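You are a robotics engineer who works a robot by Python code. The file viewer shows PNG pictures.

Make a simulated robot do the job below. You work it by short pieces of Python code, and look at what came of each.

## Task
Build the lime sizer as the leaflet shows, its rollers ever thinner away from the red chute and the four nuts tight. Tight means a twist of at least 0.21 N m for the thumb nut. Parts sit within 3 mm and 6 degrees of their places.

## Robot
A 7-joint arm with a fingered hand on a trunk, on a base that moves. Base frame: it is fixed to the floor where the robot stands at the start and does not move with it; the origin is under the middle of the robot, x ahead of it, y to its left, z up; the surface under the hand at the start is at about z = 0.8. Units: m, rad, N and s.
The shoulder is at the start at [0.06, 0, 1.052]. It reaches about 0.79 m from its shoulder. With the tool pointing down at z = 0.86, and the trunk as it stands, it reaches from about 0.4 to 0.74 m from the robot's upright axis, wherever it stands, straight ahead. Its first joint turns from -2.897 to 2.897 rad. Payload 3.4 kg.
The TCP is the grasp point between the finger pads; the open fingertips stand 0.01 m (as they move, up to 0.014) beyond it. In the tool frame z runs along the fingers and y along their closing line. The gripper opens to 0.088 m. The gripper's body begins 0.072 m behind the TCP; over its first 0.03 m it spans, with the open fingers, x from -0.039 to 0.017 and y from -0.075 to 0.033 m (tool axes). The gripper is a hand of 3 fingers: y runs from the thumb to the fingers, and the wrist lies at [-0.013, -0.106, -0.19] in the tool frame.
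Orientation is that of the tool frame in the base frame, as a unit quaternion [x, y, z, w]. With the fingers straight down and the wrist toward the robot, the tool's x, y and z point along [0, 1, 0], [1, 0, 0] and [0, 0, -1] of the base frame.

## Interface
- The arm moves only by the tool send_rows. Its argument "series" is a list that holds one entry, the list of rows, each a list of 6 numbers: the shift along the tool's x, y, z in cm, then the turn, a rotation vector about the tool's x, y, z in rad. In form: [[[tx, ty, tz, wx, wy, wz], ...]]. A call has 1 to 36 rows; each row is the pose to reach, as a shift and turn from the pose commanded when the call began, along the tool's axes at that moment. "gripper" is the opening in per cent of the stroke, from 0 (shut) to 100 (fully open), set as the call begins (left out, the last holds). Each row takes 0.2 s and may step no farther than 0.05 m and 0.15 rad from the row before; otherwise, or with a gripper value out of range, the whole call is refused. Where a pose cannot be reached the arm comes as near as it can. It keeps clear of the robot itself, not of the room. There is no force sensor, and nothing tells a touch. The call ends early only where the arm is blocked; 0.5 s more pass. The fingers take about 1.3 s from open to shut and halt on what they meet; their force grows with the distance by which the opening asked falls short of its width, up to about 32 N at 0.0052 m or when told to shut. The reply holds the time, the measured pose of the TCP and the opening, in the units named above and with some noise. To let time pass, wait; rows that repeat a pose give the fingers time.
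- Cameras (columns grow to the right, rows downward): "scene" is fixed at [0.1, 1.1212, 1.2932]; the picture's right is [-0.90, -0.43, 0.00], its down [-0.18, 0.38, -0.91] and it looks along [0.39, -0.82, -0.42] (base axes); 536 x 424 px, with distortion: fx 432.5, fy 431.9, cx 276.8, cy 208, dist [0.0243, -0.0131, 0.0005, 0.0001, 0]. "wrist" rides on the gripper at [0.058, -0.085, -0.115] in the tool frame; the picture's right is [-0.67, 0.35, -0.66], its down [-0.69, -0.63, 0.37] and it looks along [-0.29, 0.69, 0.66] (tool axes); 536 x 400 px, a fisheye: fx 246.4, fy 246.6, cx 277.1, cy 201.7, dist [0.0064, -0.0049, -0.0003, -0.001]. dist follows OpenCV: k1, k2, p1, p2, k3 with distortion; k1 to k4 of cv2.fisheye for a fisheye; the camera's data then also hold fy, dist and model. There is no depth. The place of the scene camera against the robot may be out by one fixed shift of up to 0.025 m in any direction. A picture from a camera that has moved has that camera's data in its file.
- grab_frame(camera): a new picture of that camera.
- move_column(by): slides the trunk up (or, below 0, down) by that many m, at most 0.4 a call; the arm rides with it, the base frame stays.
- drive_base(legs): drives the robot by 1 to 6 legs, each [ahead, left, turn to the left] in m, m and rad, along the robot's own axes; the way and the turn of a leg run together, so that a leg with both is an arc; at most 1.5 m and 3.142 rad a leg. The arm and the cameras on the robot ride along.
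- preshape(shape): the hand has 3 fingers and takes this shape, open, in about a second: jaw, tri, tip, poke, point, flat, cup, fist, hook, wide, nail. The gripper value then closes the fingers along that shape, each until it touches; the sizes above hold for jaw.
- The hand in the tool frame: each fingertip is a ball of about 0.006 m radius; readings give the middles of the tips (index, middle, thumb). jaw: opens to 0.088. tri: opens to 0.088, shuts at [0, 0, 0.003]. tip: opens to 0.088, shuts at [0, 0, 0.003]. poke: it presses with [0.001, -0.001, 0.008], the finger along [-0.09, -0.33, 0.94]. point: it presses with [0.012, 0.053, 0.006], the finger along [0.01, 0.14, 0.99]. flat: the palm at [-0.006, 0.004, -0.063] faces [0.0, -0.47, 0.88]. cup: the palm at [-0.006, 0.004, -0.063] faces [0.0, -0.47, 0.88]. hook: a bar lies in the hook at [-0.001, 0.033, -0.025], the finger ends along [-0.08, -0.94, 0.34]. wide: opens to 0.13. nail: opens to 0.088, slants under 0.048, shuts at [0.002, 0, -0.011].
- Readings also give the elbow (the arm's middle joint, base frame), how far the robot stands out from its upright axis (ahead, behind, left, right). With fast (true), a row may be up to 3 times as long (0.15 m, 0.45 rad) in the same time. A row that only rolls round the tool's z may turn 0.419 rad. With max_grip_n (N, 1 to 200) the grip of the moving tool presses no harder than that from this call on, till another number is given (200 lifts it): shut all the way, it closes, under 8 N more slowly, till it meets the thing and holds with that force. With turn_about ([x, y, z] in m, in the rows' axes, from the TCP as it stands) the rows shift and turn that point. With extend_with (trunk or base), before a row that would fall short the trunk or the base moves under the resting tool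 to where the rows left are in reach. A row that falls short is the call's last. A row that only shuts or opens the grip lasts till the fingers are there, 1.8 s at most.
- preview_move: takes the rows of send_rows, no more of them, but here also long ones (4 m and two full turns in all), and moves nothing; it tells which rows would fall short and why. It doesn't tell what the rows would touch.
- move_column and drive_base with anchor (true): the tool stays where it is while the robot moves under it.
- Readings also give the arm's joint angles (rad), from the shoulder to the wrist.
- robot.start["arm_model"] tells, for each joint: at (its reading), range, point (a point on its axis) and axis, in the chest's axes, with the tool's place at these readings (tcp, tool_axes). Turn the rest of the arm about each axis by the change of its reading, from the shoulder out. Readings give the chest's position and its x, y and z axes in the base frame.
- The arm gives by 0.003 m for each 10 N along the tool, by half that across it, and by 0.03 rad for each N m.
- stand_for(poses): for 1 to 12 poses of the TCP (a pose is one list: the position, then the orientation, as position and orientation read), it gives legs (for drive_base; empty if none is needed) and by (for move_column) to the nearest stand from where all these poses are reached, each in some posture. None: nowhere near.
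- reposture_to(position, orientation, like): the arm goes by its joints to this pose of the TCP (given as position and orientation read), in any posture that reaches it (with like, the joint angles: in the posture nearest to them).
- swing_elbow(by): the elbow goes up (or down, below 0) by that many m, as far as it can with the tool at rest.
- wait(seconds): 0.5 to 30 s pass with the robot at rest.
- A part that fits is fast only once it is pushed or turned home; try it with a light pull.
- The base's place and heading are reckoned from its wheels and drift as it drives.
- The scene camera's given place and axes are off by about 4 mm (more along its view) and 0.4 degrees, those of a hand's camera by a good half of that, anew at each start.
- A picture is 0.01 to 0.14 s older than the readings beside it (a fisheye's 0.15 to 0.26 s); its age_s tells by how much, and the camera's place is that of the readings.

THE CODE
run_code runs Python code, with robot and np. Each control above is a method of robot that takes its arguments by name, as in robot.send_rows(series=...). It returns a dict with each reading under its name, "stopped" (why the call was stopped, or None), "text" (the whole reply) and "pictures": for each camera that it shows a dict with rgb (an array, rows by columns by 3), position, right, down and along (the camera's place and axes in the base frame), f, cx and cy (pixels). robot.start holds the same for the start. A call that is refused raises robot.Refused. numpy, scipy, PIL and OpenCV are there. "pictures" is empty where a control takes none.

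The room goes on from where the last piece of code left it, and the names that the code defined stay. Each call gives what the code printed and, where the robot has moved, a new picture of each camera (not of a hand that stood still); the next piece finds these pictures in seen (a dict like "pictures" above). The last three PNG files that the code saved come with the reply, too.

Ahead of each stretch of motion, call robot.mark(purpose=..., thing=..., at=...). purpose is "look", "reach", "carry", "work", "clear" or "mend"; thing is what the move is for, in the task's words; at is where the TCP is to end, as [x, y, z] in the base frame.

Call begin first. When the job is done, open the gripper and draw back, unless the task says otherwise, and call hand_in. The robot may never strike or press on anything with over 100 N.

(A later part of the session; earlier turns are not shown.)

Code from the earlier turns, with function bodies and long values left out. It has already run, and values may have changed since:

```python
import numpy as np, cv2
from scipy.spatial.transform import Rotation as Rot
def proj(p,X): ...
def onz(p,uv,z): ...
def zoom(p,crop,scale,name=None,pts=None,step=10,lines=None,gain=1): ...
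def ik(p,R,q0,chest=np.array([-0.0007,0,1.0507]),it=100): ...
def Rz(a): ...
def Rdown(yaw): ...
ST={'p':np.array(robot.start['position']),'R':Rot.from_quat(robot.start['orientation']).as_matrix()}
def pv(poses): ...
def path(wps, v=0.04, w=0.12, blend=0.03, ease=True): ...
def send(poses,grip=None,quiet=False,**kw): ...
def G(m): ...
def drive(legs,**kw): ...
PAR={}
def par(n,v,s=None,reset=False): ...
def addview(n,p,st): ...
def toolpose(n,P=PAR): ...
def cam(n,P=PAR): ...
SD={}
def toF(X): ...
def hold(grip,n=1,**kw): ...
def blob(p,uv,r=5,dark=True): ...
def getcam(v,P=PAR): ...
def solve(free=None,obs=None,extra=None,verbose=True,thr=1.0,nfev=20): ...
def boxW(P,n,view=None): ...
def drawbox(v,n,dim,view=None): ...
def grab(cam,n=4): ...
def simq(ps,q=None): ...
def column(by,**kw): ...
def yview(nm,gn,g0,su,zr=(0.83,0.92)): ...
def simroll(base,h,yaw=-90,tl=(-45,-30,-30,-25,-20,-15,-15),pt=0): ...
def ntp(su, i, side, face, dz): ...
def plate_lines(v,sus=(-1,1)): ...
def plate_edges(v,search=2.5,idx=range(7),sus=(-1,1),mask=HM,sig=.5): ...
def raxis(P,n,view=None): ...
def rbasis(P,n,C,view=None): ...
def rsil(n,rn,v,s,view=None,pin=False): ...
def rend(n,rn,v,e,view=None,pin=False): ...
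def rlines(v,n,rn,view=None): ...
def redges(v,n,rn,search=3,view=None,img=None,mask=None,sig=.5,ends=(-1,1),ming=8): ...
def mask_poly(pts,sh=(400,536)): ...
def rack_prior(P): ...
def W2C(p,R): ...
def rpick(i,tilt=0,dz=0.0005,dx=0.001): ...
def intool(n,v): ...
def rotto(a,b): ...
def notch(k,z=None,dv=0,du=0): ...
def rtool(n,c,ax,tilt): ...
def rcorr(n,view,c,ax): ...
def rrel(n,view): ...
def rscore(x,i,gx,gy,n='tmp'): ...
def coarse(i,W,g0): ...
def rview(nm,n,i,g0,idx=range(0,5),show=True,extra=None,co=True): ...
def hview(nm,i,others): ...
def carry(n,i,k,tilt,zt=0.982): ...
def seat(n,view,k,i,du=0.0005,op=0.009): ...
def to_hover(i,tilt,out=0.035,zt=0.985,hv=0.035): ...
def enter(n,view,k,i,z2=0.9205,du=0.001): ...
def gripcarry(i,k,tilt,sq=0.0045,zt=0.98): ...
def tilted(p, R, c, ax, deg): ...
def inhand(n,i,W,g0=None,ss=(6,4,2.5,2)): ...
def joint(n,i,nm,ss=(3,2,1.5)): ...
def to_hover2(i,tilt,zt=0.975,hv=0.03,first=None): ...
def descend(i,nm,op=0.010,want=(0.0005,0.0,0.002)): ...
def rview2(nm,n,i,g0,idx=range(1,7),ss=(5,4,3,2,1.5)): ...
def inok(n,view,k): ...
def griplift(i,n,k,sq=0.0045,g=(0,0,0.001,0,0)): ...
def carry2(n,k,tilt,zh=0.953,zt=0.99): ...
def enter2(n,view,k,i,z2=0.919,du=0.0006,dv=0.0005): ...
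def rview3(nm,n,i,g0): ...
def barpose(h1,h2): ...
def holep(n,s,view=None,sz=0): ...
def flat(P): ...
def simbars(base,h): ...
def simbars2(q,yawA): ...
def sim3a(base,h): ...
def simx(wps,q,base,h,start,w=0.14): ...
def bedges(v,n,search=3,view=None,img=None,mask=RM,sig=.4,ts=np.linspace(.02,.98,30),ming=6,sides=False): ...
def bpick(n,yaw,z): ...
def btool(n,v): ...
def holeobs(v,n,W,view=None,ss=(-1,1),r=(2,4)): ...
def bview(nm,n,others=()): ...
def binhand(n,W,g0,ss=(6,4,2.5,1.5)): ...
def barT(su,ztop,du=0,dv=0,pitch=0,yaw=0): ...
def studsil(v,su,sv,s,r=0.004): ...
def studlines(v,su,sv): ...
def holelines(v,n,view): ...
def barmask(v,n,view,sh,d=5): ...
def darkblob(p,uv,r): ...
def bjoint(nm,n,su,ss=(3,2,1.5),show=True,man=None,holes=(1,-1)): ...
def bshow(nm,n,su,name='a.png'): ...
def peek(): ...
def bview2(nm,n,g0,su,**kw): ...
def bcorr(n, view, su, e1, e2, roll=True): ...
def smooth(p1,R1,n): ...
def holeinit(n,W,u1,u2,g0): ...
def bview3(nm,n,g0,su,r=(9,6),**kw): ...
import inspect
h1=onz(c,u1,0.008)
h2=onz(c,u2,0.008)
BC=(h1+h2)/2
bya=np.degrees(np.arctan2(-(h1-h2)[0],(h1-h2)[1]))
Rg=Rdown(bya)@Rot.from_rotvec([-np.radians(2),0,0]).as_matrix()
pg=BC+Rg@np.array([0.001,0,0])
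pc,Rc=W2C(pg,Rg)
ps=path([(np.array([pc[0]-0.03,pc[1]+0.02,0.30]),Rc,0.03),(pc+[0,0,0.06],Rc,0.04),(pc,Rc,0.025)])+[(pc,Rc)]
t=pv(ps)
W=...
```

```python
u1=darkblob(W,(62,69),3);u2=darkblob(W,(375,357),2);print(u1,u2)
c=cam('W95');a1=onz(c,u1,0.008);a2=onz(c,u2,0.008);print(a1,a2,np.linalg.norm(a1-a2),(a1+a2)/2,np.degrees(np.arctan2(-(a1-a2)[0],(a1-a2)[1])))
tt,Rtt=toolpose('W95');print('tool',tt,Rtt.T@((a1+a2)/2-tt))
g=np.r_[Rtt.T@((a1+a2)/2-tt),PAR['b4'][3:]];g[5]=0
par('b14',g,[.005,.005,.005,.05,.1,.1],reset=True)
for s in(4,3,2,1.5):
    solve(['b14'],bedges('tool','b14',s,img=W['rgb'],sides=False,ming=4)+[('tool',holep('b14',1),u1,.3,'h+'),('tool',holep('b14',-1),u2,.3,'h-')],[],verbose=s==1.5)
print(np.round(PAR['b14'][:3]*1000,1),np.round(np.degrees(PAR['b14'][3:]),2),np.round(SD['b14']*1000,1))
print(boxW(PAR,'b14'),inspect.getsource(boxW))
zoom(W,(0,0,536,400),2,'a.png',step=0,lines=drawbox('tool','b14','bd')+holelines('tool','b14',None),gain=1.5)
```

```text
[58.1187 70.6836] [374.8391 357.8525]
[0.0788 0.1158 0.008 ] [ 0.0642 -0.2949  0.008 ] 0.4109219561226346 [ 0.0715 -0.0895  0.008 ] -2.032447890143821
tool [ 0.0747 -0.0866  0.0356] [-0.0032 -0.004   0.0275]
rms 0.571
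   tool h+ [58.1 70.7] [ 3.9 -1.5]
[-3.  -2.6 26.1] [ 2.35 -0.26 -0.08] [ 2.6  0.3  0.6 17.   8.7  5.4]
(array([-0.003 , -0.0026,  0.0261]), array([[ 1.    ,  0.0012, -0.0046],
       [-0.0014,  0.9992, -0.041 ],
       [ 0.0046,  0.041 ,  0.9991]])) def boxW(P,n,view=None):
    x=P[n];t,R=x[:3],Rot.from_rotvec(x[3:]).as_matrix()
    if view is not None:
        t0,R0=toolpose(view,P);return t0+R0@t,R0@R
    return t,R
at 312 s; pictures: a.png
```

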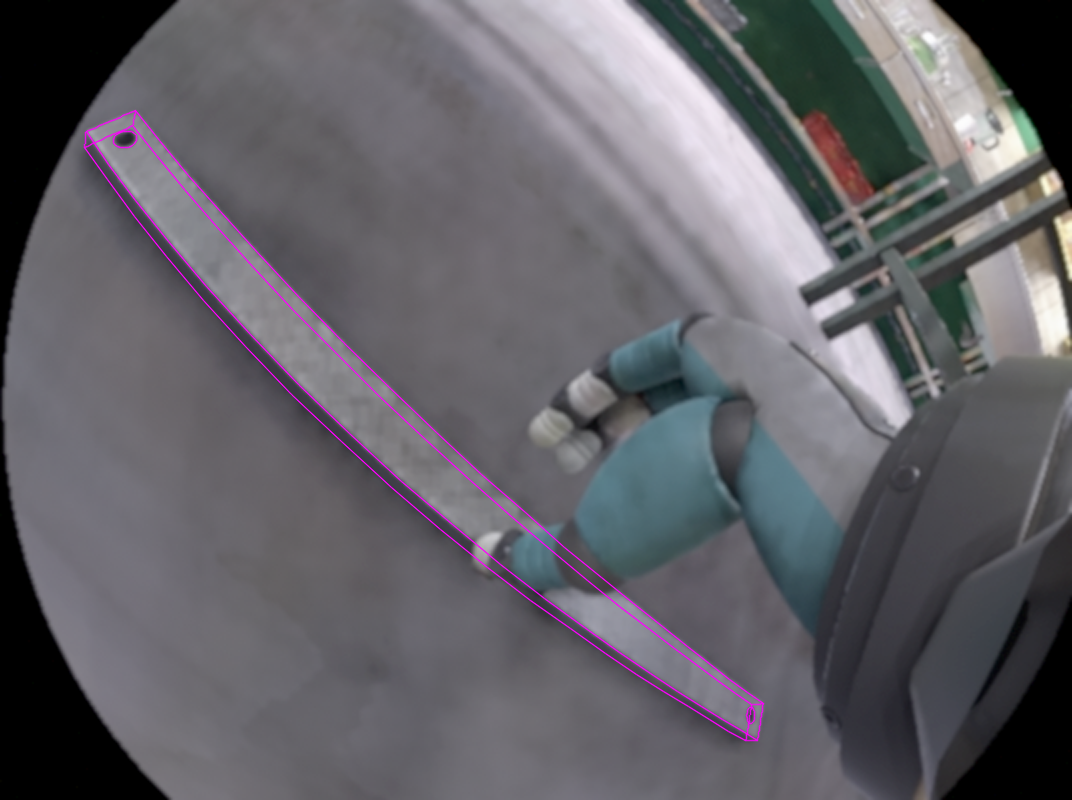

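```python
u1=blob(W,(62,69),4);print(u1)
par('b14',PAR['b14'],[.005,.005,.005,.05,.1,.1])
for s in(2,1.5):
    solve(['b14'],bedges('tool','b14',s,img=W['rgb'],sides=False,ming=4)+[('tool',holep('b14',1),u1,.3,'h+'),('tool',holep('b14',-1),u2,.3,'h-')],[],verbose=s==1.5)
print(np.round(PAR['b14'][:3]*1000,1),np.round(np.degrees(PAR['b14'][3:]),2),np.round(SD['b14']*1000,1))
a1=onz(c,u1,0.008);print(np.linalg.norm(a1-a2),Rtt.T@((a1+a2)/2-tt))
```

```text
[62.7846 69.1986]
rms 0.206
[-4.3 -2.7 25.9] [ 2.69 -0.01 -0.15] [ 2.   0.3  0.5 16.4  7.1  4.5]
0.4102347326513411 [-0.0035 -0.0019  0.0275]
at 312 s; pictures: none, as the robot has not moved
```

```python
p0=ST['p']+ST['R']@np.array([-0.003,-0.0014,0]);p1=p0+[0,0,-0.0268];R1=ST['R']
robot.mark(purpose='mend',thing='bar',at=p1.tolist())
send([(p0+[0,0,-0.010],R1),(p0+[0,0,-0.020],R1),(p0+[0,0,-0.025],R1),(p1,R1)])
print(ST['r']['fingertips'])
hold(G(0.0185),1);print(ST['r']['fingertips'])
W=grab('wrist',6);zoom(W,(200,170,360,320),6,'a.png',step=20,gain=1.5)
```

```text
t 313.2 stopped None pos [0.0675, -0.0889, 0.0109] cmd [ 0.0682 -0.0899  0.0099] dp mm [-0.7  1.   1. ] drot deg [0.3  0.13 0.01] gap 0.0341 
 q [0.716, 1.777, -0.482, 1.11, 2.101, 0.874, -2.435] base [-0.2823, 0.253, -0.021] chest [-0.2841, 0.2514, 0.5425]
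[[0.005, 0.0246, 0.0032], [-0.0085, 0.025, 0.0042], [-0.0006, -0.0259, 0.0032]]
t 314.4 stopped None pos [0.0672, -0.0888, 0.0106] cmd [ 0.0682 -0.0899  0.0099] dp mm [-1.   1.1  0.7] drot deg [0.3  0.13 0.01] gap 0.0189 
 q [0.716, 1.778, -0.482, 1.108, 2.101, 0.874, -2.435] base [-0.2823, 0.253, -0.021] chest [-0.2841, 0.2514, 0.5425]
[[0.0054, 0.0161, 0.0031], [-0.0088, 0.0166, 0.0032], [-0.0003, -0.0164, 0.0033]]
at 314 s; pictures: scene, wrist, a.png
```

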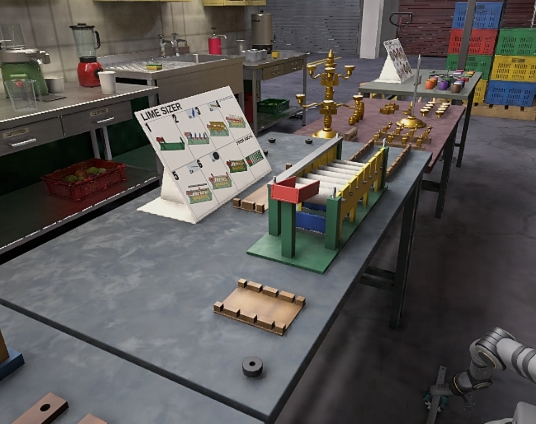

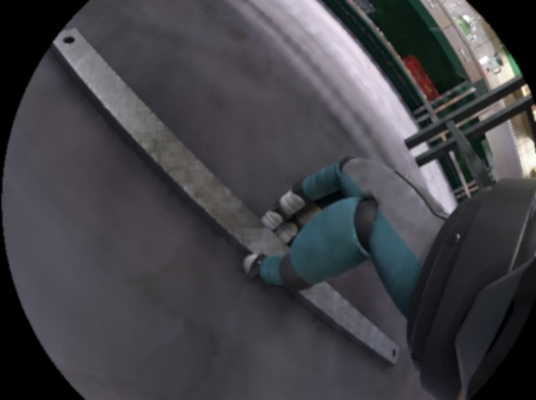

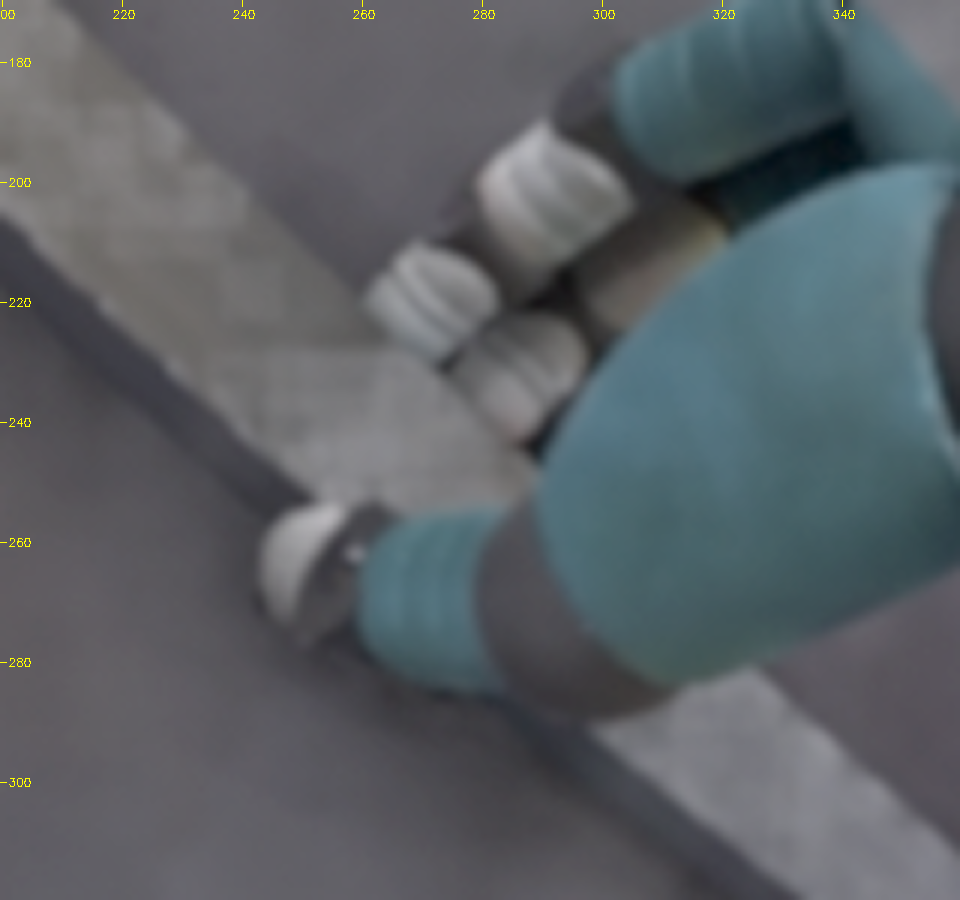

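```python
def bfit(W,n,g,u1,u2,r=(5,3)):
    u1=blob(W,u1,r[0]);u2=darkblob(W,u2,r[1]);par(n,g,[.005,.005,.005,.05,.1,.1],reset=True)
    H=[('tool',holep(n,1),u1,.3,'h+'),('tool',holep(n,-1),u2,.4,'h-')]
    solve([n],H,[],verbose=False)
    for s in(3,2,1.5):solve([n],bedges('tool',n,s,img=W['rgb'],sides=False,ming=4)+H,[],verbose=s==1.5)
    print(n,np.round(PAR[n][:3]*1000,1),np.round(np.degrees(PAR[n][3:]),2),np.round(SD[n]*1000,1))
bfit(W,'b15',PAR['b4'],(69,40),(394,353))
zoom(W,(0,0,536,400),2,'a.png',step=0,lines=drawbox('tool','b15','bd')+holelines('tool','b15',None),gain=1.5)
```

```text
rms 0.245
b15 [1.4 1.7 2. ] [ 2.09 -0.41  0.06] [ 2.7  0.5  0.6 15.5  8.3  6.4]
at 314 s; pictures: a.png
```

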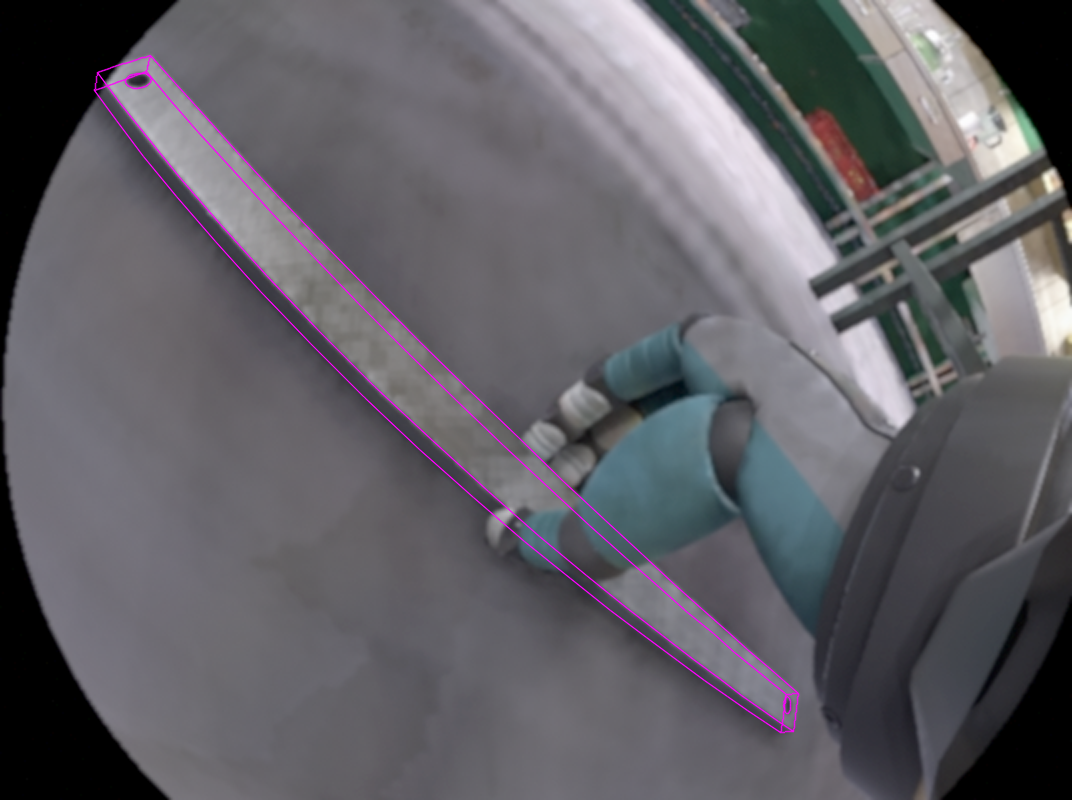

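```python
p1=ST['p']+[0,0,-0.0035]
robot.mark(purpose='mend',thing='bar',at=p1.tolist())
hold(G(0.029),1)
send([(p1,R1),(p1,R1)]);print(ST['r']['fingertips'])
hold(G(0.018),1);print(ST['r']['fingertips'])
W=grab('wrist',6);zoom(W,(200,170,360,320),6,'a.png',step=20,gain=1.5)
bfit(W,'b16',PAR['b15'],proj(getcam('tool'),holep('b15',1)(PAR)),proj(getcam('tool'),holep('b15',-1)(PAR)))
```

```text
t 315.6 stopped None pos [0.0672, -0.0888, 0.0104] cmd [ 0.0682 -0.0899  0.0099] dp mm [-1.   1.1  0.5] drot deg [0.3  0.13 0.01] gap 0.0294 
 q [0.716, 1.778, -0.482, 1.108, 2.101, 0.874, -2.435] base [-0.2823, 0.253, -0.021] chest [-0.2841, 0.2514, 0.5425]
t 316.2 stopped None pos [0.0678, -0.0901, 0.0107] cmd [ 0.0682 -0.0899  0.0064] dp mm [-0.4 -0.2  4.3] drot deg [0.22 0.21 0.09] gap 0.0306 
 q [0.716, 1.784, -0.483, 1.098, 2.096, 0.867, -2.424] base [-0.2823, 0.253, -0.021] chest [-0.2843, 0.2517, 0.5427]
[[0.0048, 0.0208, 0.0028], [-0.0091, 0.0216, 0.0036], [0.0013, -0.0218, 0.0021]]
t 317.6 stopped None pos [0.0637, -0.0891, 0.0096] cmd [ 0.0682 -0.0899  0.0064] dp mm [-4.5  0.8  3.2] drot deg [0.07 0.7  0.08] gap 0.0171 
 q [0.712, 1.778, -0.483, 1.112, 2.1, 0.867, -2.435] base [-0.2823, 0.253, -0.021] chest [-0.2844, 0.2517, 0.5426]
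[[0.0025, 0.0123, 0.0019], [-0.0093, 0.0136, 0.003], [0.0001, -0.0179, 0.0018]]
rms 0.242
b16 [ 2.3 -1.4  0.5] [ 1.51 -0.27 -0.19] [ 2.7  0.4  0.6 15.5  8.   6. ]
at 318 s; pictures: scene, wrist, a.png
```

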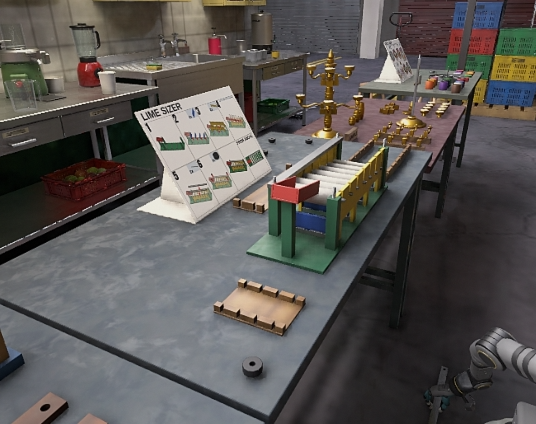

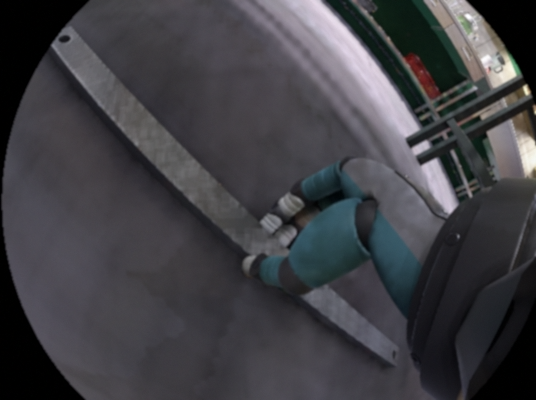

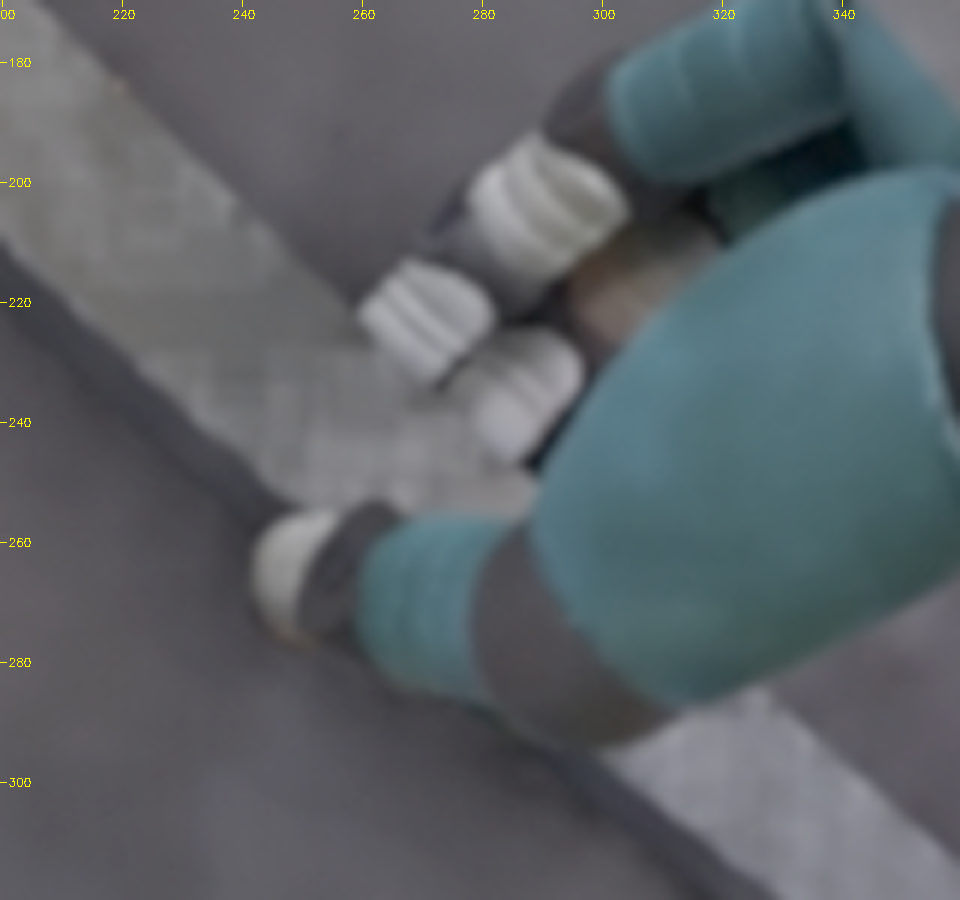

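```python
p0=ST['p'].copy();p1=p0+[0,0,0.024]
robot.mark(purpose='mend',thing='bar',at=p1.tolist())
send([(p0+[0,0,z],R1) for z in (0.004,0.009,0.016,0.021,0.024,0.024)]);print(ST['r']['fingertips'])
W=grab('wrist',6);zoom(W,(200,170,360,320),6,'a.png',step=20,gain=1.5)
bfit(W,'b17',PAR['b16'],proj(getcam('tool'),holep('b16',1)(PAR)),proj(getcam('tool'),holep('b16',-1)(PAR)))
zoom(W,(0,0,536,400),2,'b.png',step=0,lines=drawbox('tool','b17','bd')+holelines('tool','b17',None),gain=1.5)
```

```text
t 319.4 stopped None pos [0.067, -0.0897, 0.0302] cmd [ 0.0682 -0.0899  0.0304] dp mm [-1.2  0.2 -0.2] drot deg [0.22 0.21 0.09] gap 0.0179 
 q [0.695, 1.696, -0.482, 1.216, 2.103, 0.895, -2.461] base [-0.2823, 0.253, -0.021] chest [-0.284, 0.2513, 0.5425]
[[0.0046, 0.014, 0.0038], [-0.009, 0.015, 0.0041], [0.001, -0.0176, 0.003]]
rms 0.213
b17 [ 2.4 -0.4  2.5] [ 2.45  0.11 -0.01] [ 2.7  0.4  0.6 15.5  8.   6.2]
at 319 s; pictures: scene, wrist, a.png, b.png
```

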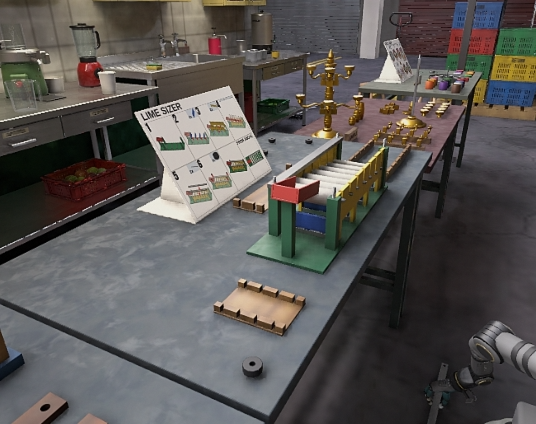

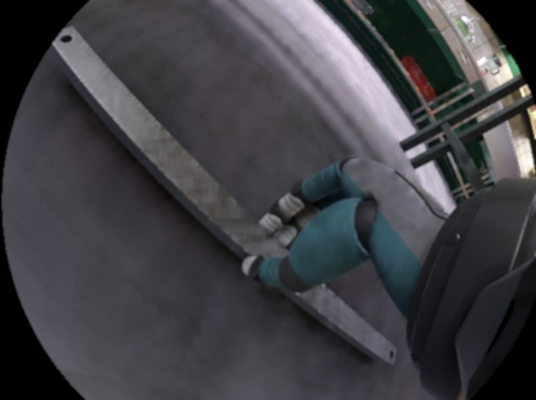

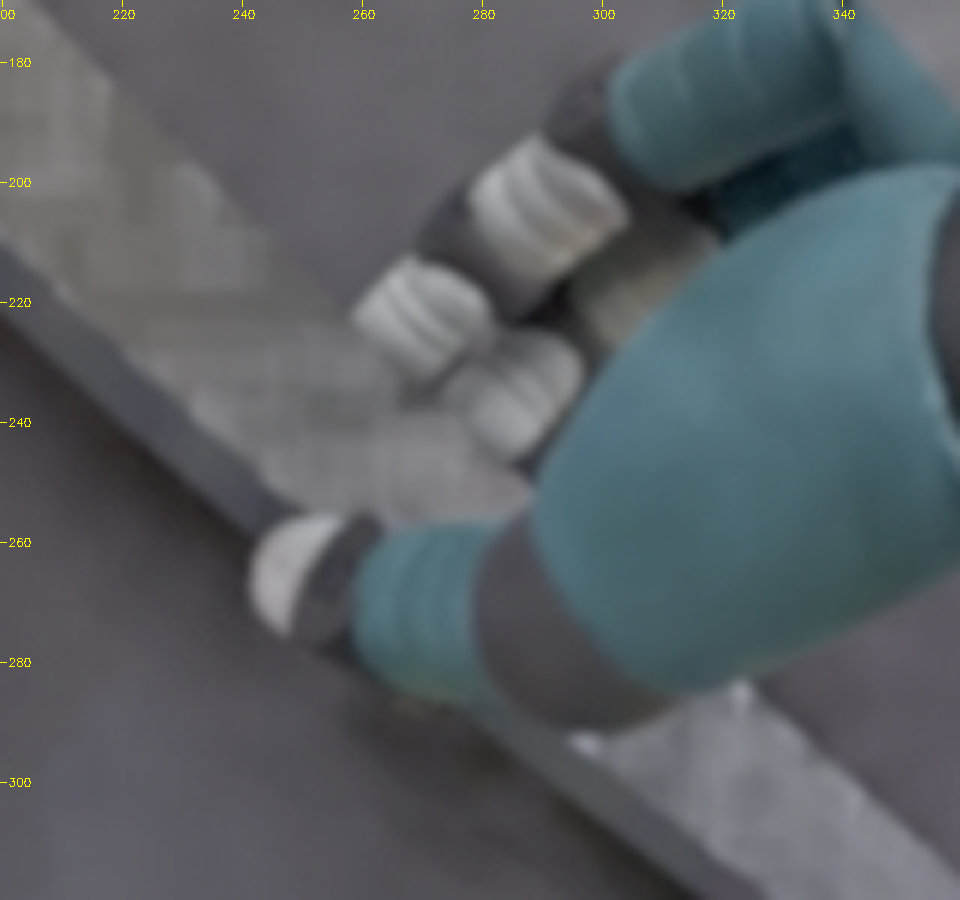

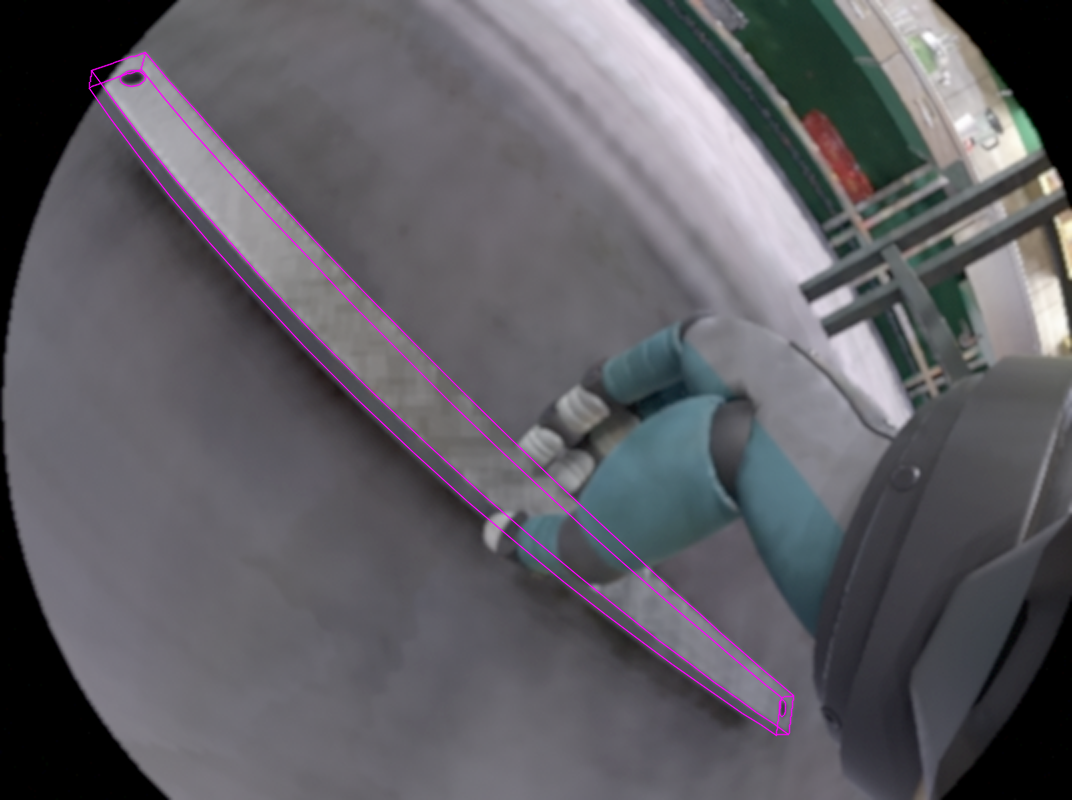

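```python
qn=np.array([0.609,-0.087,-0.105,1.724,0.466,1.038,-0.86])
def orbit(d,dz,tilt=0,q0=None,az=0,lim=330):
    # stud at distance d from shoulder, TCP dz above shoulder; returns yaw range (deg, rel. radial)
    p=np.array([0.06+d*np.cos(az),d*np.sin(az),dz]);Rr=lambda y:Rdown(np.degrees(az)+y)@Rot.from_rotvec([-np.radians(tilt),0,0]).as_matrix()
    q=qn.copy() if q0 is None else q0.copy();q[0]-=az-(-0.53) if q0 is None else 0
    q,e=ik(p,Rr(45),q,np.zeros(3),200)
    if e>1e-3:return None
    out=[]
    for sg in(1,-1):
        qq=q.copy();y=45
        while abs(y)<lim:
            q2,e=ik(p,Rr(y+sg*8),qq,np.zeros(3),30)
            if e>1e-3 or np.abs(q2-qq).max()>0.6:break
            qq=q2;y+=sg*8
        out.append((y,np.round(qq,1)))
    return out
for dz in(-0.15,-0.05,0.05):
    for d in(0.28,0.32,0.36,0.40,0.44,0.48,0.52):
        o=orbit(d,dz);print(dz,d,o and (o[0][0],o[1][0],o[0][0]-o[1][0],o[0][1],o[1][1]))
```

```text
-0.15 0.28 (237, 45, 192, array([ 0.9,  1.1,  1.5,  2.1, -1.1,  1.9, -3. ]), array([-0. , -0.1, -0.4,  2.6,  1. ,  0.7, -2. ]))
-0.15 0.32 (229, 21, 208, array([ 0.8,  1.1,  1.4,  1.9, -1.1,  1.9, -3. ]), array([-0. , -0.1, -0.2,  2.6,  1.3,  0.3, -1.7]))
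-0.15 0.36 (221, 5, 216, array([ 0.7,  1.1,  1.3,  1.6, -1.1,  2. , -3. ]), array([-0. ,  0. , -0.1,  2.5,  1.2,  0.1, -1.4]))
-0.15 0.4 (205, -203, 408, array([ 0.5,  1.1,  1. ,  1.3, -0.8,  1.9, -3. ]), array([-0.6,  1.2, -1.2,  1.2,  1. ,  2. ,  3. ]))
-0.15 0.44 (189, -187, 376, array([ 0.3,  1.1,  0.7,  0.9, -0.5,  1.9, -3. ]), array([-0.4,  1.2, -0.9,  0.9,  0.7,  2. ,  3. ]))
-0.15 0.48 (141, -147, 288, array([ 0.1,  1.3,  0. ,  0.4,  0.3,  2. , -2.5]), array([-0.4,  1.4, -1.2,  0.6,  0.7,  2. ,  2.4]))
-0.15 0.52 (109, -123, 232, array([ 0.2,  1.3,  0. ,  0.3,  0.5,  1.8, -2. ]), array([-0.3,  1.5, -1.3,  0.2,  0.7,  2. ,  2.1]))
-0.05 0.28 (221, 21, 200, array([ 1. ,  0.8,  1.6,  1.9, -0.7,  2. , -3. ]), array([ 0.2, -0.5, -0. ,  2.5,  0.6,  0.7, -1. ]))
-0.05 0.32 (213, -203, 416, array([ 0.8,  0.8,  1.4,  1.7, -0.7,  2. , -3. ]), array([ 2.3, -0.8,  1.8,  1.6,  0.7,  2. ,  2.9]))
-0.05 0.36 (197, -195, 392, array([ 0.5,  0.7,  0.9,  1.4, -0.5,  2. , -3. ]), array([ 2.5, -0.8,  2.1,  1.4,  0.6,  2. ,  3. ]))
-0.05 0.4 (181, -179, 360, array([ 0.2,  0.7,  0.4,  1.1, -0.2,  2. , -3. ]), array([-0.3,  0.7, -0.4,  1.1,  0.2,  2. ,  3. ]))
-0.05 0.44 (141, -147, 288, array([ 0.1,  0.9,  0. ,  0.8,  0.3,  2. , -2.5]), array([-0.3,  0.8, -0.3,  0.9, -0.1,  2. ,  2.5]))
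-0.05 0.48 (125, -131, 256, array([ 0.3,  1.1,  0.5,  0.4,  0.1,  2. , -2.1]), array([-0.4,  1.1, -0.8,  0.6,  0.2,  2. ,  2.1]))
-0.05 0.52 (93, -107, 200, array([ 0.2,  1. ,  0. ,  0.6,  0.6,  1.7, -1.8]), array([-0.5,  1.1, -1. ,  0.6,  0.3,  1.8,  1.7]))
0.05 0.28 (149, -155, 304, array([-0.1,  0.1, -0.2,  1.6,  0.3,  2. , -2.7]), array([ 1.8, -0.5,  1.6,  1.6,  0.1,  2. ,  2.4]))
0.05 0.32 (141, -147, 288, array([ 0. ,  0.3, -0.1,  1.4,  0.4,  2. , -2.6]), array([ 2. , -0.7,  1.6,  1.5,  0.2,  2. ,  2.1]))
0.05 0.36 (133, -131, 264, array([ 0.1,  0.4, -0. ,  1.2,  0.4,  2. , -2.4]), array([ 0. ,  0.3,  0.3,  1.3, -0.5,  2. ,  2.5]))
0.05 0.4 (125, -123, 248, array([ 0.2,  0.6,  0. ,  1. ,  0.5,  2. , -2.2]), array([-0. ,  0.5,  0.3,  1.2, -0.6,  2. ,  2.3]))
0.05 0.44 (117, -115, 232, array([ 0.3,  0.8,  0.4,  0.7,  0.3,  2. , -2. ]), array([-0.2,  0.6,  0. ,  1. , -0.5,  2. ,  2.1]))
0.05 0.48 (101, -107, 208, array([ 0.2,  0.9,  0.1,  0.4,  0.6,  2. , -1.7]), array([-0.4,  0.8, -0.4,  0.7, -0.3,  1.9,  1.8]))
0.05 0.52 (77, -91, 168, array([ 0.2,  0.9, -0. ,  0.5,  0.7,  1.7, -1.4]), array([-0.4,  0.9, -0.7,  0.5, -0.1,  1.8,  1.5]))
at 319 s; pictures: none, as the robot has not moved
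```

```python
bx,by,bh=ST['r']['robot x, y, heading']
p1=np.array([bx+0.318,by-0.23,0.445]);R2=Rdown(np.degrees(PAR['F'][2]-PAR['st4'][2]))@Rot.from_rotvec([-np.radians(2),0,0]).as_matrix()
p0=ST['p'].copy();ps=[]
N=19
for k in range(1,N+1):
    s=k/N;s=s*s*(3-2*s);sl=np.clip((s-0.25)/0.75,0,1);sl=sl*sl*(3-2*sl)
    ps.append((np.r_[p0[:2]+sl*(p1[:2]-p0[:2]),p0[2]+s*(p1[2]-p0[2])],Rot.from_rotvec(s*Rot.from_matrix(R2@ST['R'].T).as_rotvec()).as_matrix()@ST['R']))
o=simq(ps);t=pv(ps);print(t[:150])
if t.startswith('every'):
    robot.mark(purpose='mend',thing='bar',at=p1.tolist())
    send(ps+[ps[-1]]);print(ST['r']['fingertips'])
    W=grab('wrist',6);zoom(W,(200,170,360,320),6,'a.png',step=20,gain=1.5)
    bfit(W,'b18',PAR['b17'],proj(getcam('tool'),holep('b17',1)(PAR)),proj(getcam('tool'),holep('b17',-1)(PAR)))
    zoom(W,(0,0,536,400),2,'b.png',step=0,lines=drawbox('tool','b18','bd')+holelines('tool','b18',None),gain=1.5)
```

```text
sim: q end [-0.11 -0.14 -1.06  2.34  0.8   0.61 -1.57] max err 0.0001 elbow end [-0.241  0.218  0.803] min elbow z 0.483 max step 0.19
every row is in reach
fingertips at the last pose, as now bent (base frame): [[0.049, 0.028, 0.443], [0.05, 0.013, 0.443], [0.017, 0.025, 0.442]]
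t 323.7 stopped None pos [0.0359, 0.0225, 0.4465] cmd [0.0357 0.023  0.445 ] dp mm [ 0.2 -0.5  1.5] drot deg [-0.05 -0.19  0.05] gap 0.0167 
 q [-0.084, -0.126, -1.042, 2.33, 0.817, 0.616, -1.581] base [-0.2823, 0.253, -0.021] chest [-0.2843, 0.2516, 0.5422]
[[0.006, 0.0149, 0.0024], [-0.009, 0.015, 0.0041], [-0.0001, -0.0151, 0.0034]]
rms 0.175
b18 [ 5.1 -6.7  2.1] [ 5.94  0.99 -0.81] [ 4.7  0.6  0.8 32.9 14.2 10.8]
at 324 s; pictures: scene, wrist, a.png, b.png
```

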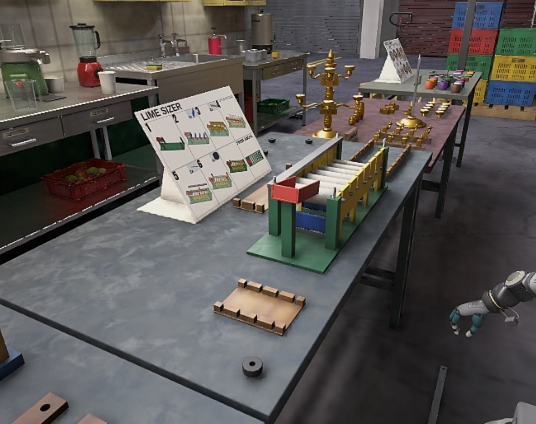

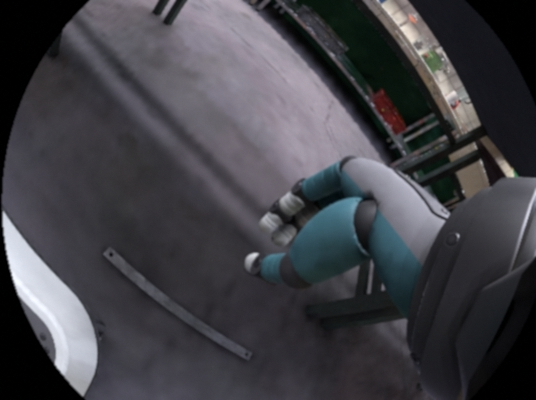

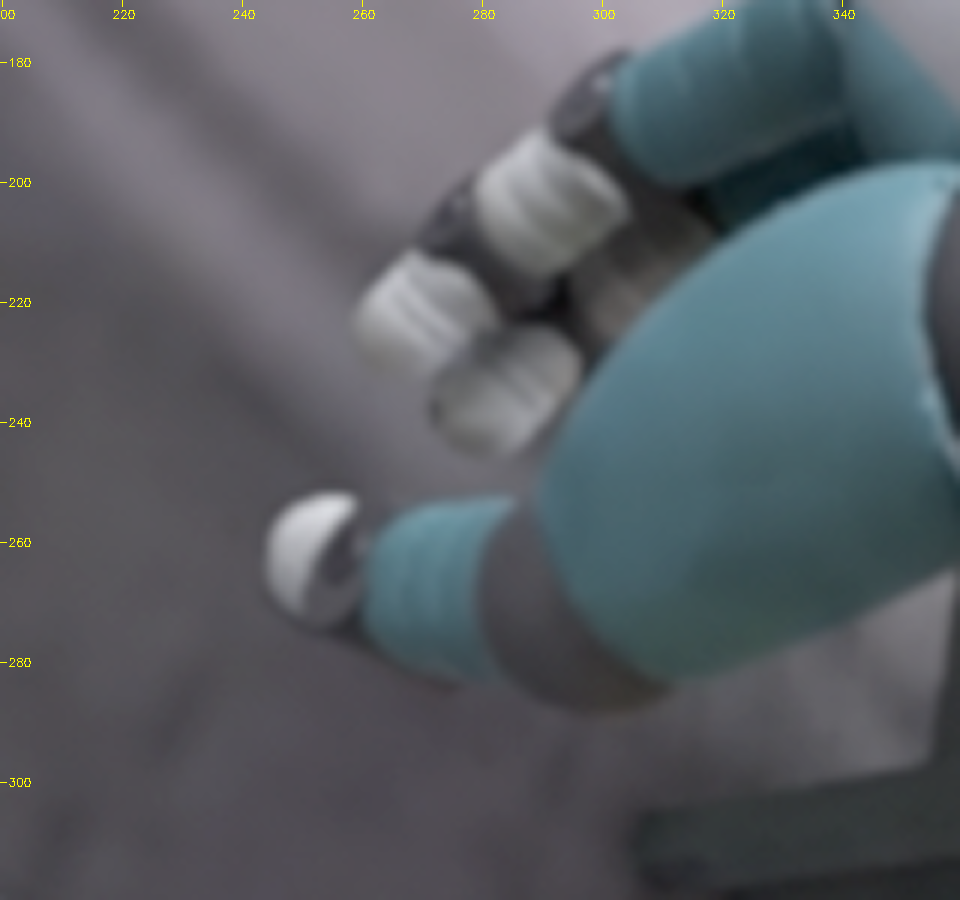

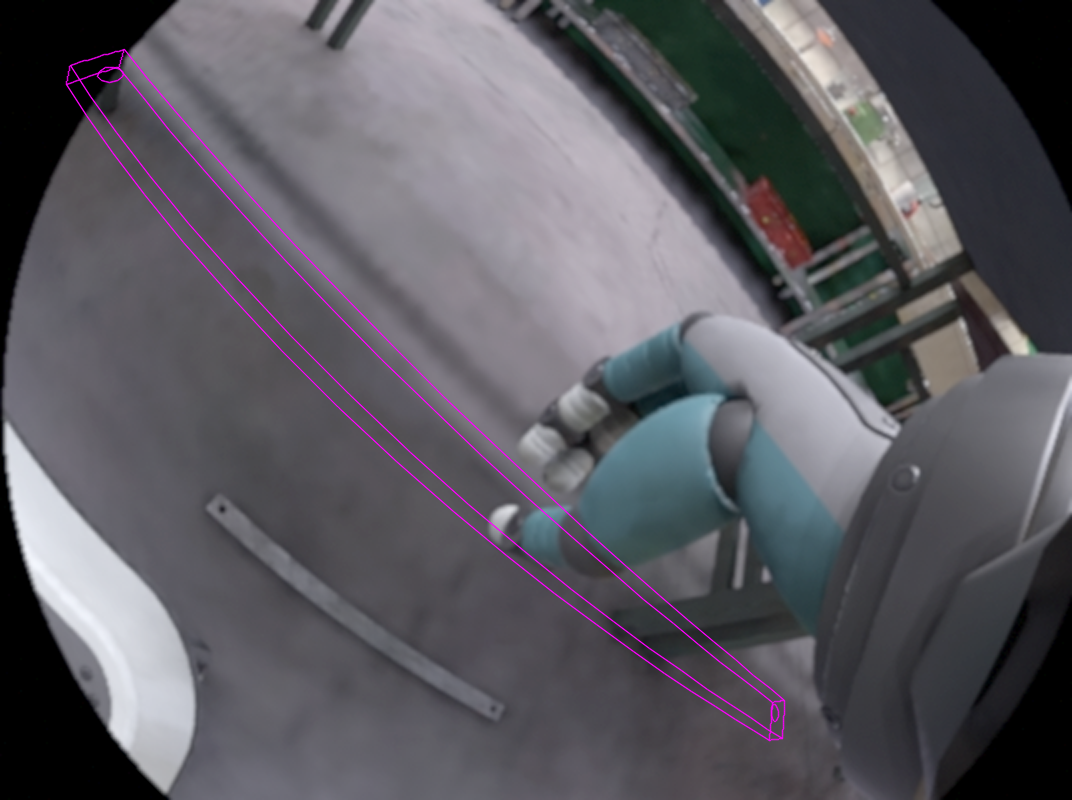

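```python
addview('W96',W,4);c=cam('W96')
u1=darkblob(W,(111,254.5),2);u2=darkblob(W,(246.5,354),2);print(u1,u2)
h1=onz(c,u1,0.008);h2=onz(c,u2,0.008);print(h1,h2,np.linalg.norm(h1-h2))
BC=(h1+h2)/2;bya=np.degrees(np.arctan2(-(h1-h2)[0],(h1-h2)[1]));print(BC,bya)
Rg=Rdown(bya)@Rot.from_rotvec([-np.radians(1.0),0,0]).as_matrix()
pg=BC+Rg@np.array([-0.001,-0.002,0]);pg[2]=0.03
pc,Rc=W2C(pg,Rg);print(pc)
ps=path([(np.array([pc[0]-0.01,pc[1]+0.03,0.28]),Rc,0.035),(pc+[0,0,0.06],Rc,0.04),(pc,Rc,0.025)])+[(pc,Rc)]
t=pv(ps);print(t[:200])
if t.startswith('every') and abs(np.linalg.norm(h1-h2)-0.407)<0.008:
    robot.mark(purpose='mend',thing='bar',at=pc.tolist())
    send(ps,G(0.035));print(ST['r']['fingertips'])
    W=grab('wrist',8);addview('W97',W,4);c=cam('W97');tt,Rtt=toolpose('W97')
    bfit(W,'b19',np.r_[Rtt.T@(BC-tt),0.02,0,0],proj(c,h1),proj(c,h2),r=(6,4))
    zoom(W,(0,0,536,400),2,'b.png',step=0,lines=drawbox('tool','b19','bd')+holelines('tool','b19',None),gain=1.5)
```

```text
[110.6243 254.2649] [246.0805 353.9106]
[0.075  0.1146 0.008 ] [ 0.0617 -0.2927  0.008 ] 0.40757115871824134
[ 0.0683 -0.089   0.008 ] -1.873500422579729
[ 0.0621 -0.0898  0.0307]
every row is in reach
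fingertips at the last pose, as now bent (base frame): [[0.076, -0.085, 0.028], [0.076, -0.099, 0.028], [0.046, -0.089, 0.028]]
t 326.9 stopped None pos [0.0604, -0.0883, 0.031] cmd [ 0.0621 -0.0898  0.0307] dp mm [-1.7  1.5  0.3] drot deg [0.1  0.11 0.32] gap 0.0332 
 q [0.693, 1.686, -0.487, 1.236, 2.08, 0.899, -2.463] base [-0.2823, 0.253, -0.021] chest [-0.284, 0.2514, 0.5419]
[[0.0046, 0.0227, 0.0033], [-0.0091, 0.0232, 0.0038], [0.0001, -0.0237, 0.0031]]
rms 0.153
b19 [-1.3  5.  23. ] [ 1.25 -0.35  0.5 ] [ 2.1  0.4  0.5 15.9  7.2  5. ]
at 327 s; pictures: scene, wrist, b.png
```

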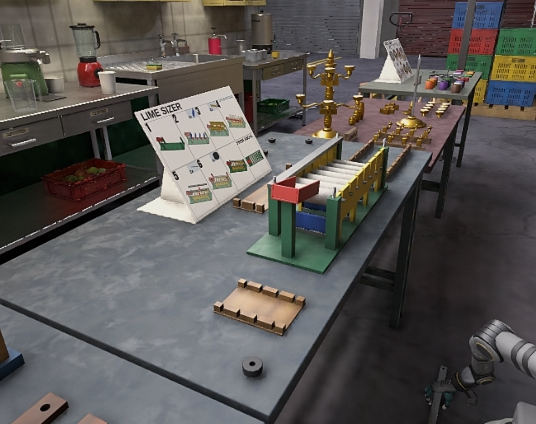

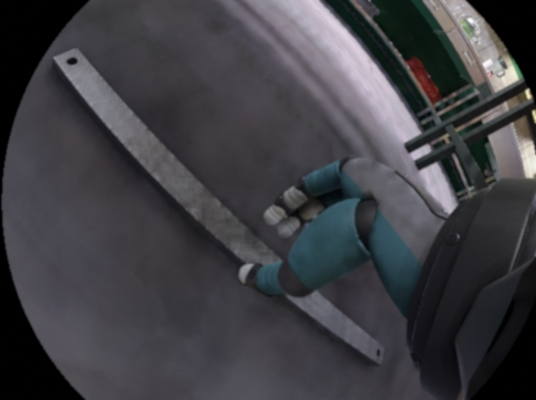

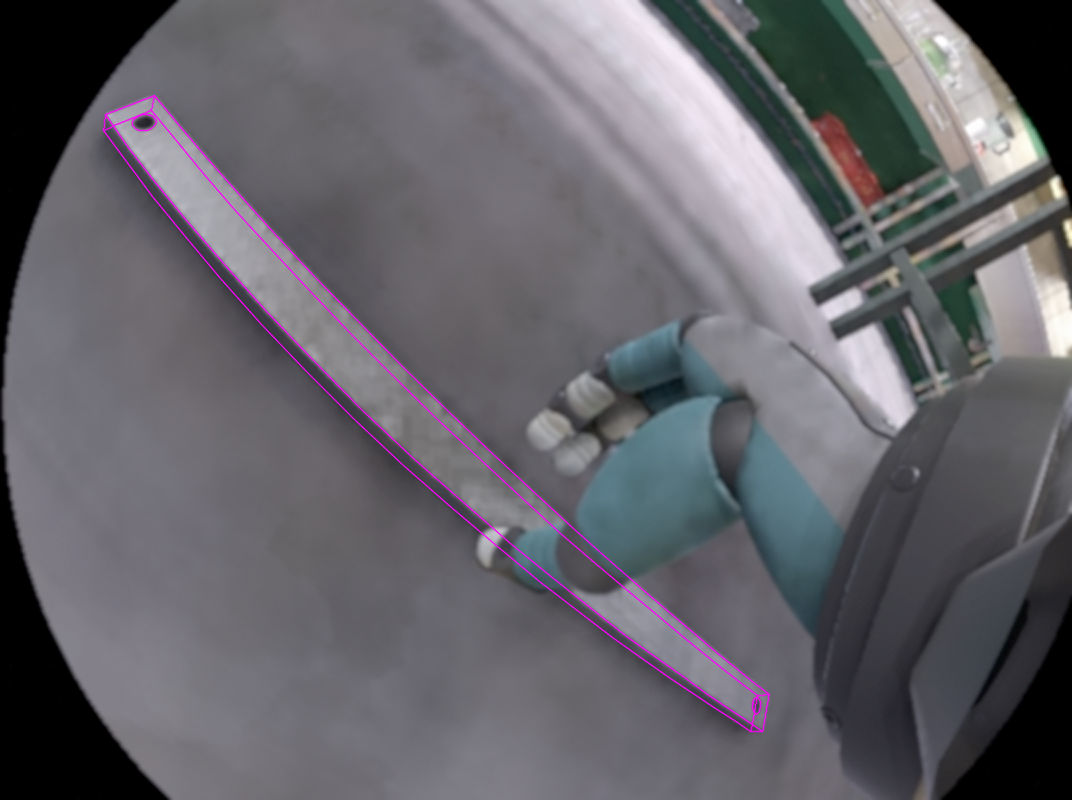

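```python
R1=Rz(np.radians(-0.4))@ST['R'];p0=ST['p']+ST['R']@np.array([-0.0003,0.0030,0]);p1=np.r_[p0[:2],0.0086]
robot.mark(purpose='mend',thing='bar',at=p1.tolist())
send([(p1+[0,0,0.013],R1),(p1+[0,0,0.005],R1),(p1+[0,0,0.001],R1),(p1,R1)]);print(ST['r']['fingertips'])
hold(0,1,max_grip_n=200);print(ST['r']['fingertips'])
send([(p1+[0,0,z],R1) for z in (0,0,0.003,0.008,0.015,0.021,0.024,0.024,0.024)]);print(ST['r']['fingertips'])
W=grab('wrist',6);zoom(W,(200,170,360,320),6,'a.png',step=20,gain=1.5)
bfit(W,'b20',PAR['b17'],proj(getcam('tool'),holep('b17',1)(PAR)),proj(getcam('tool'),holep('b17',-1)(PAR)),r=(8,5))
zoom(W,(0,0,536,400),2,'b.png',step=0,lines=drawbox('tool','b20','bd')+holelines('tool','b20',None),gain=1.5)
```

```text
t 328.0 stopped None pos [0.0642, -0.0912, 0.0122] cmd [ 0.0651 -0.0903  0.0086] dp mm [-0.9 -0.9  3.6] drot deg [0.27 0.1  0.23] gap 0.0333 
 q [0.717, 1.772, -0.476, 1.11, 2.075, 0.859, -2.428] base [-0.2823, 0.253, -0.021] chest [-0.2841, 0.2515, 0.542]
[[0.0046, 0.0227, 0.0033], [-0.0091, 0.0232, 0.0038], [0.001, -0.0255, 0.0021]]
t 330.4 stopped None pos [0.0623, -0.0904, 0.011] cmd [ 0.0651 -0.0903  0.0086] dp mm [-2.8 -0.1  2.4] drot deg [0.2  0.51 0.15] gap 0.0102 
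 q [0.716, 1.765, -0.482, 1.121, 2.068, 0.857, -2.423] base [-0.2823, 0.253, -0.021] chest [-0.2842, 0.2516, 0.5419]
[[0.0027, 0.0152, 0.0031], [-0.0104, 0.0153, 0.0034], [-0.0005, -0.0149, 0.004]]
t 332.3 stopped None pos [0.0654, -0.0905, 0.0317] cmd [ 0.0651 -0.0903  0.0326] dp mm [ 0.3 -0.2 -0.9] drot deg [0.02 0.03 0.15] gap 0.0103 
 q [0.677, 1.691, -0.501, 1.223, 2.093, 0.895, -2.436] base [-0.2823, 0.253, -0.021] chest [-0.2843, 0.2515, 0.5423]
[[0.0036, 0.0145, 0.0027], [-0.01, 0.0158, 0.0031], [0.0001, -0.0139, 0.0041]]
rms 0.37
   tool h- [395.8 355.5] [-0.3  1.4]
b20 [ 9.2 -2.1 -3.7] [ 4.1  -0.81  1.42] [ 2.9  0.5  0.6 13.9  8.2  6.5]
at 332 s; pictures: scene, wrist, a.png, b.png
```

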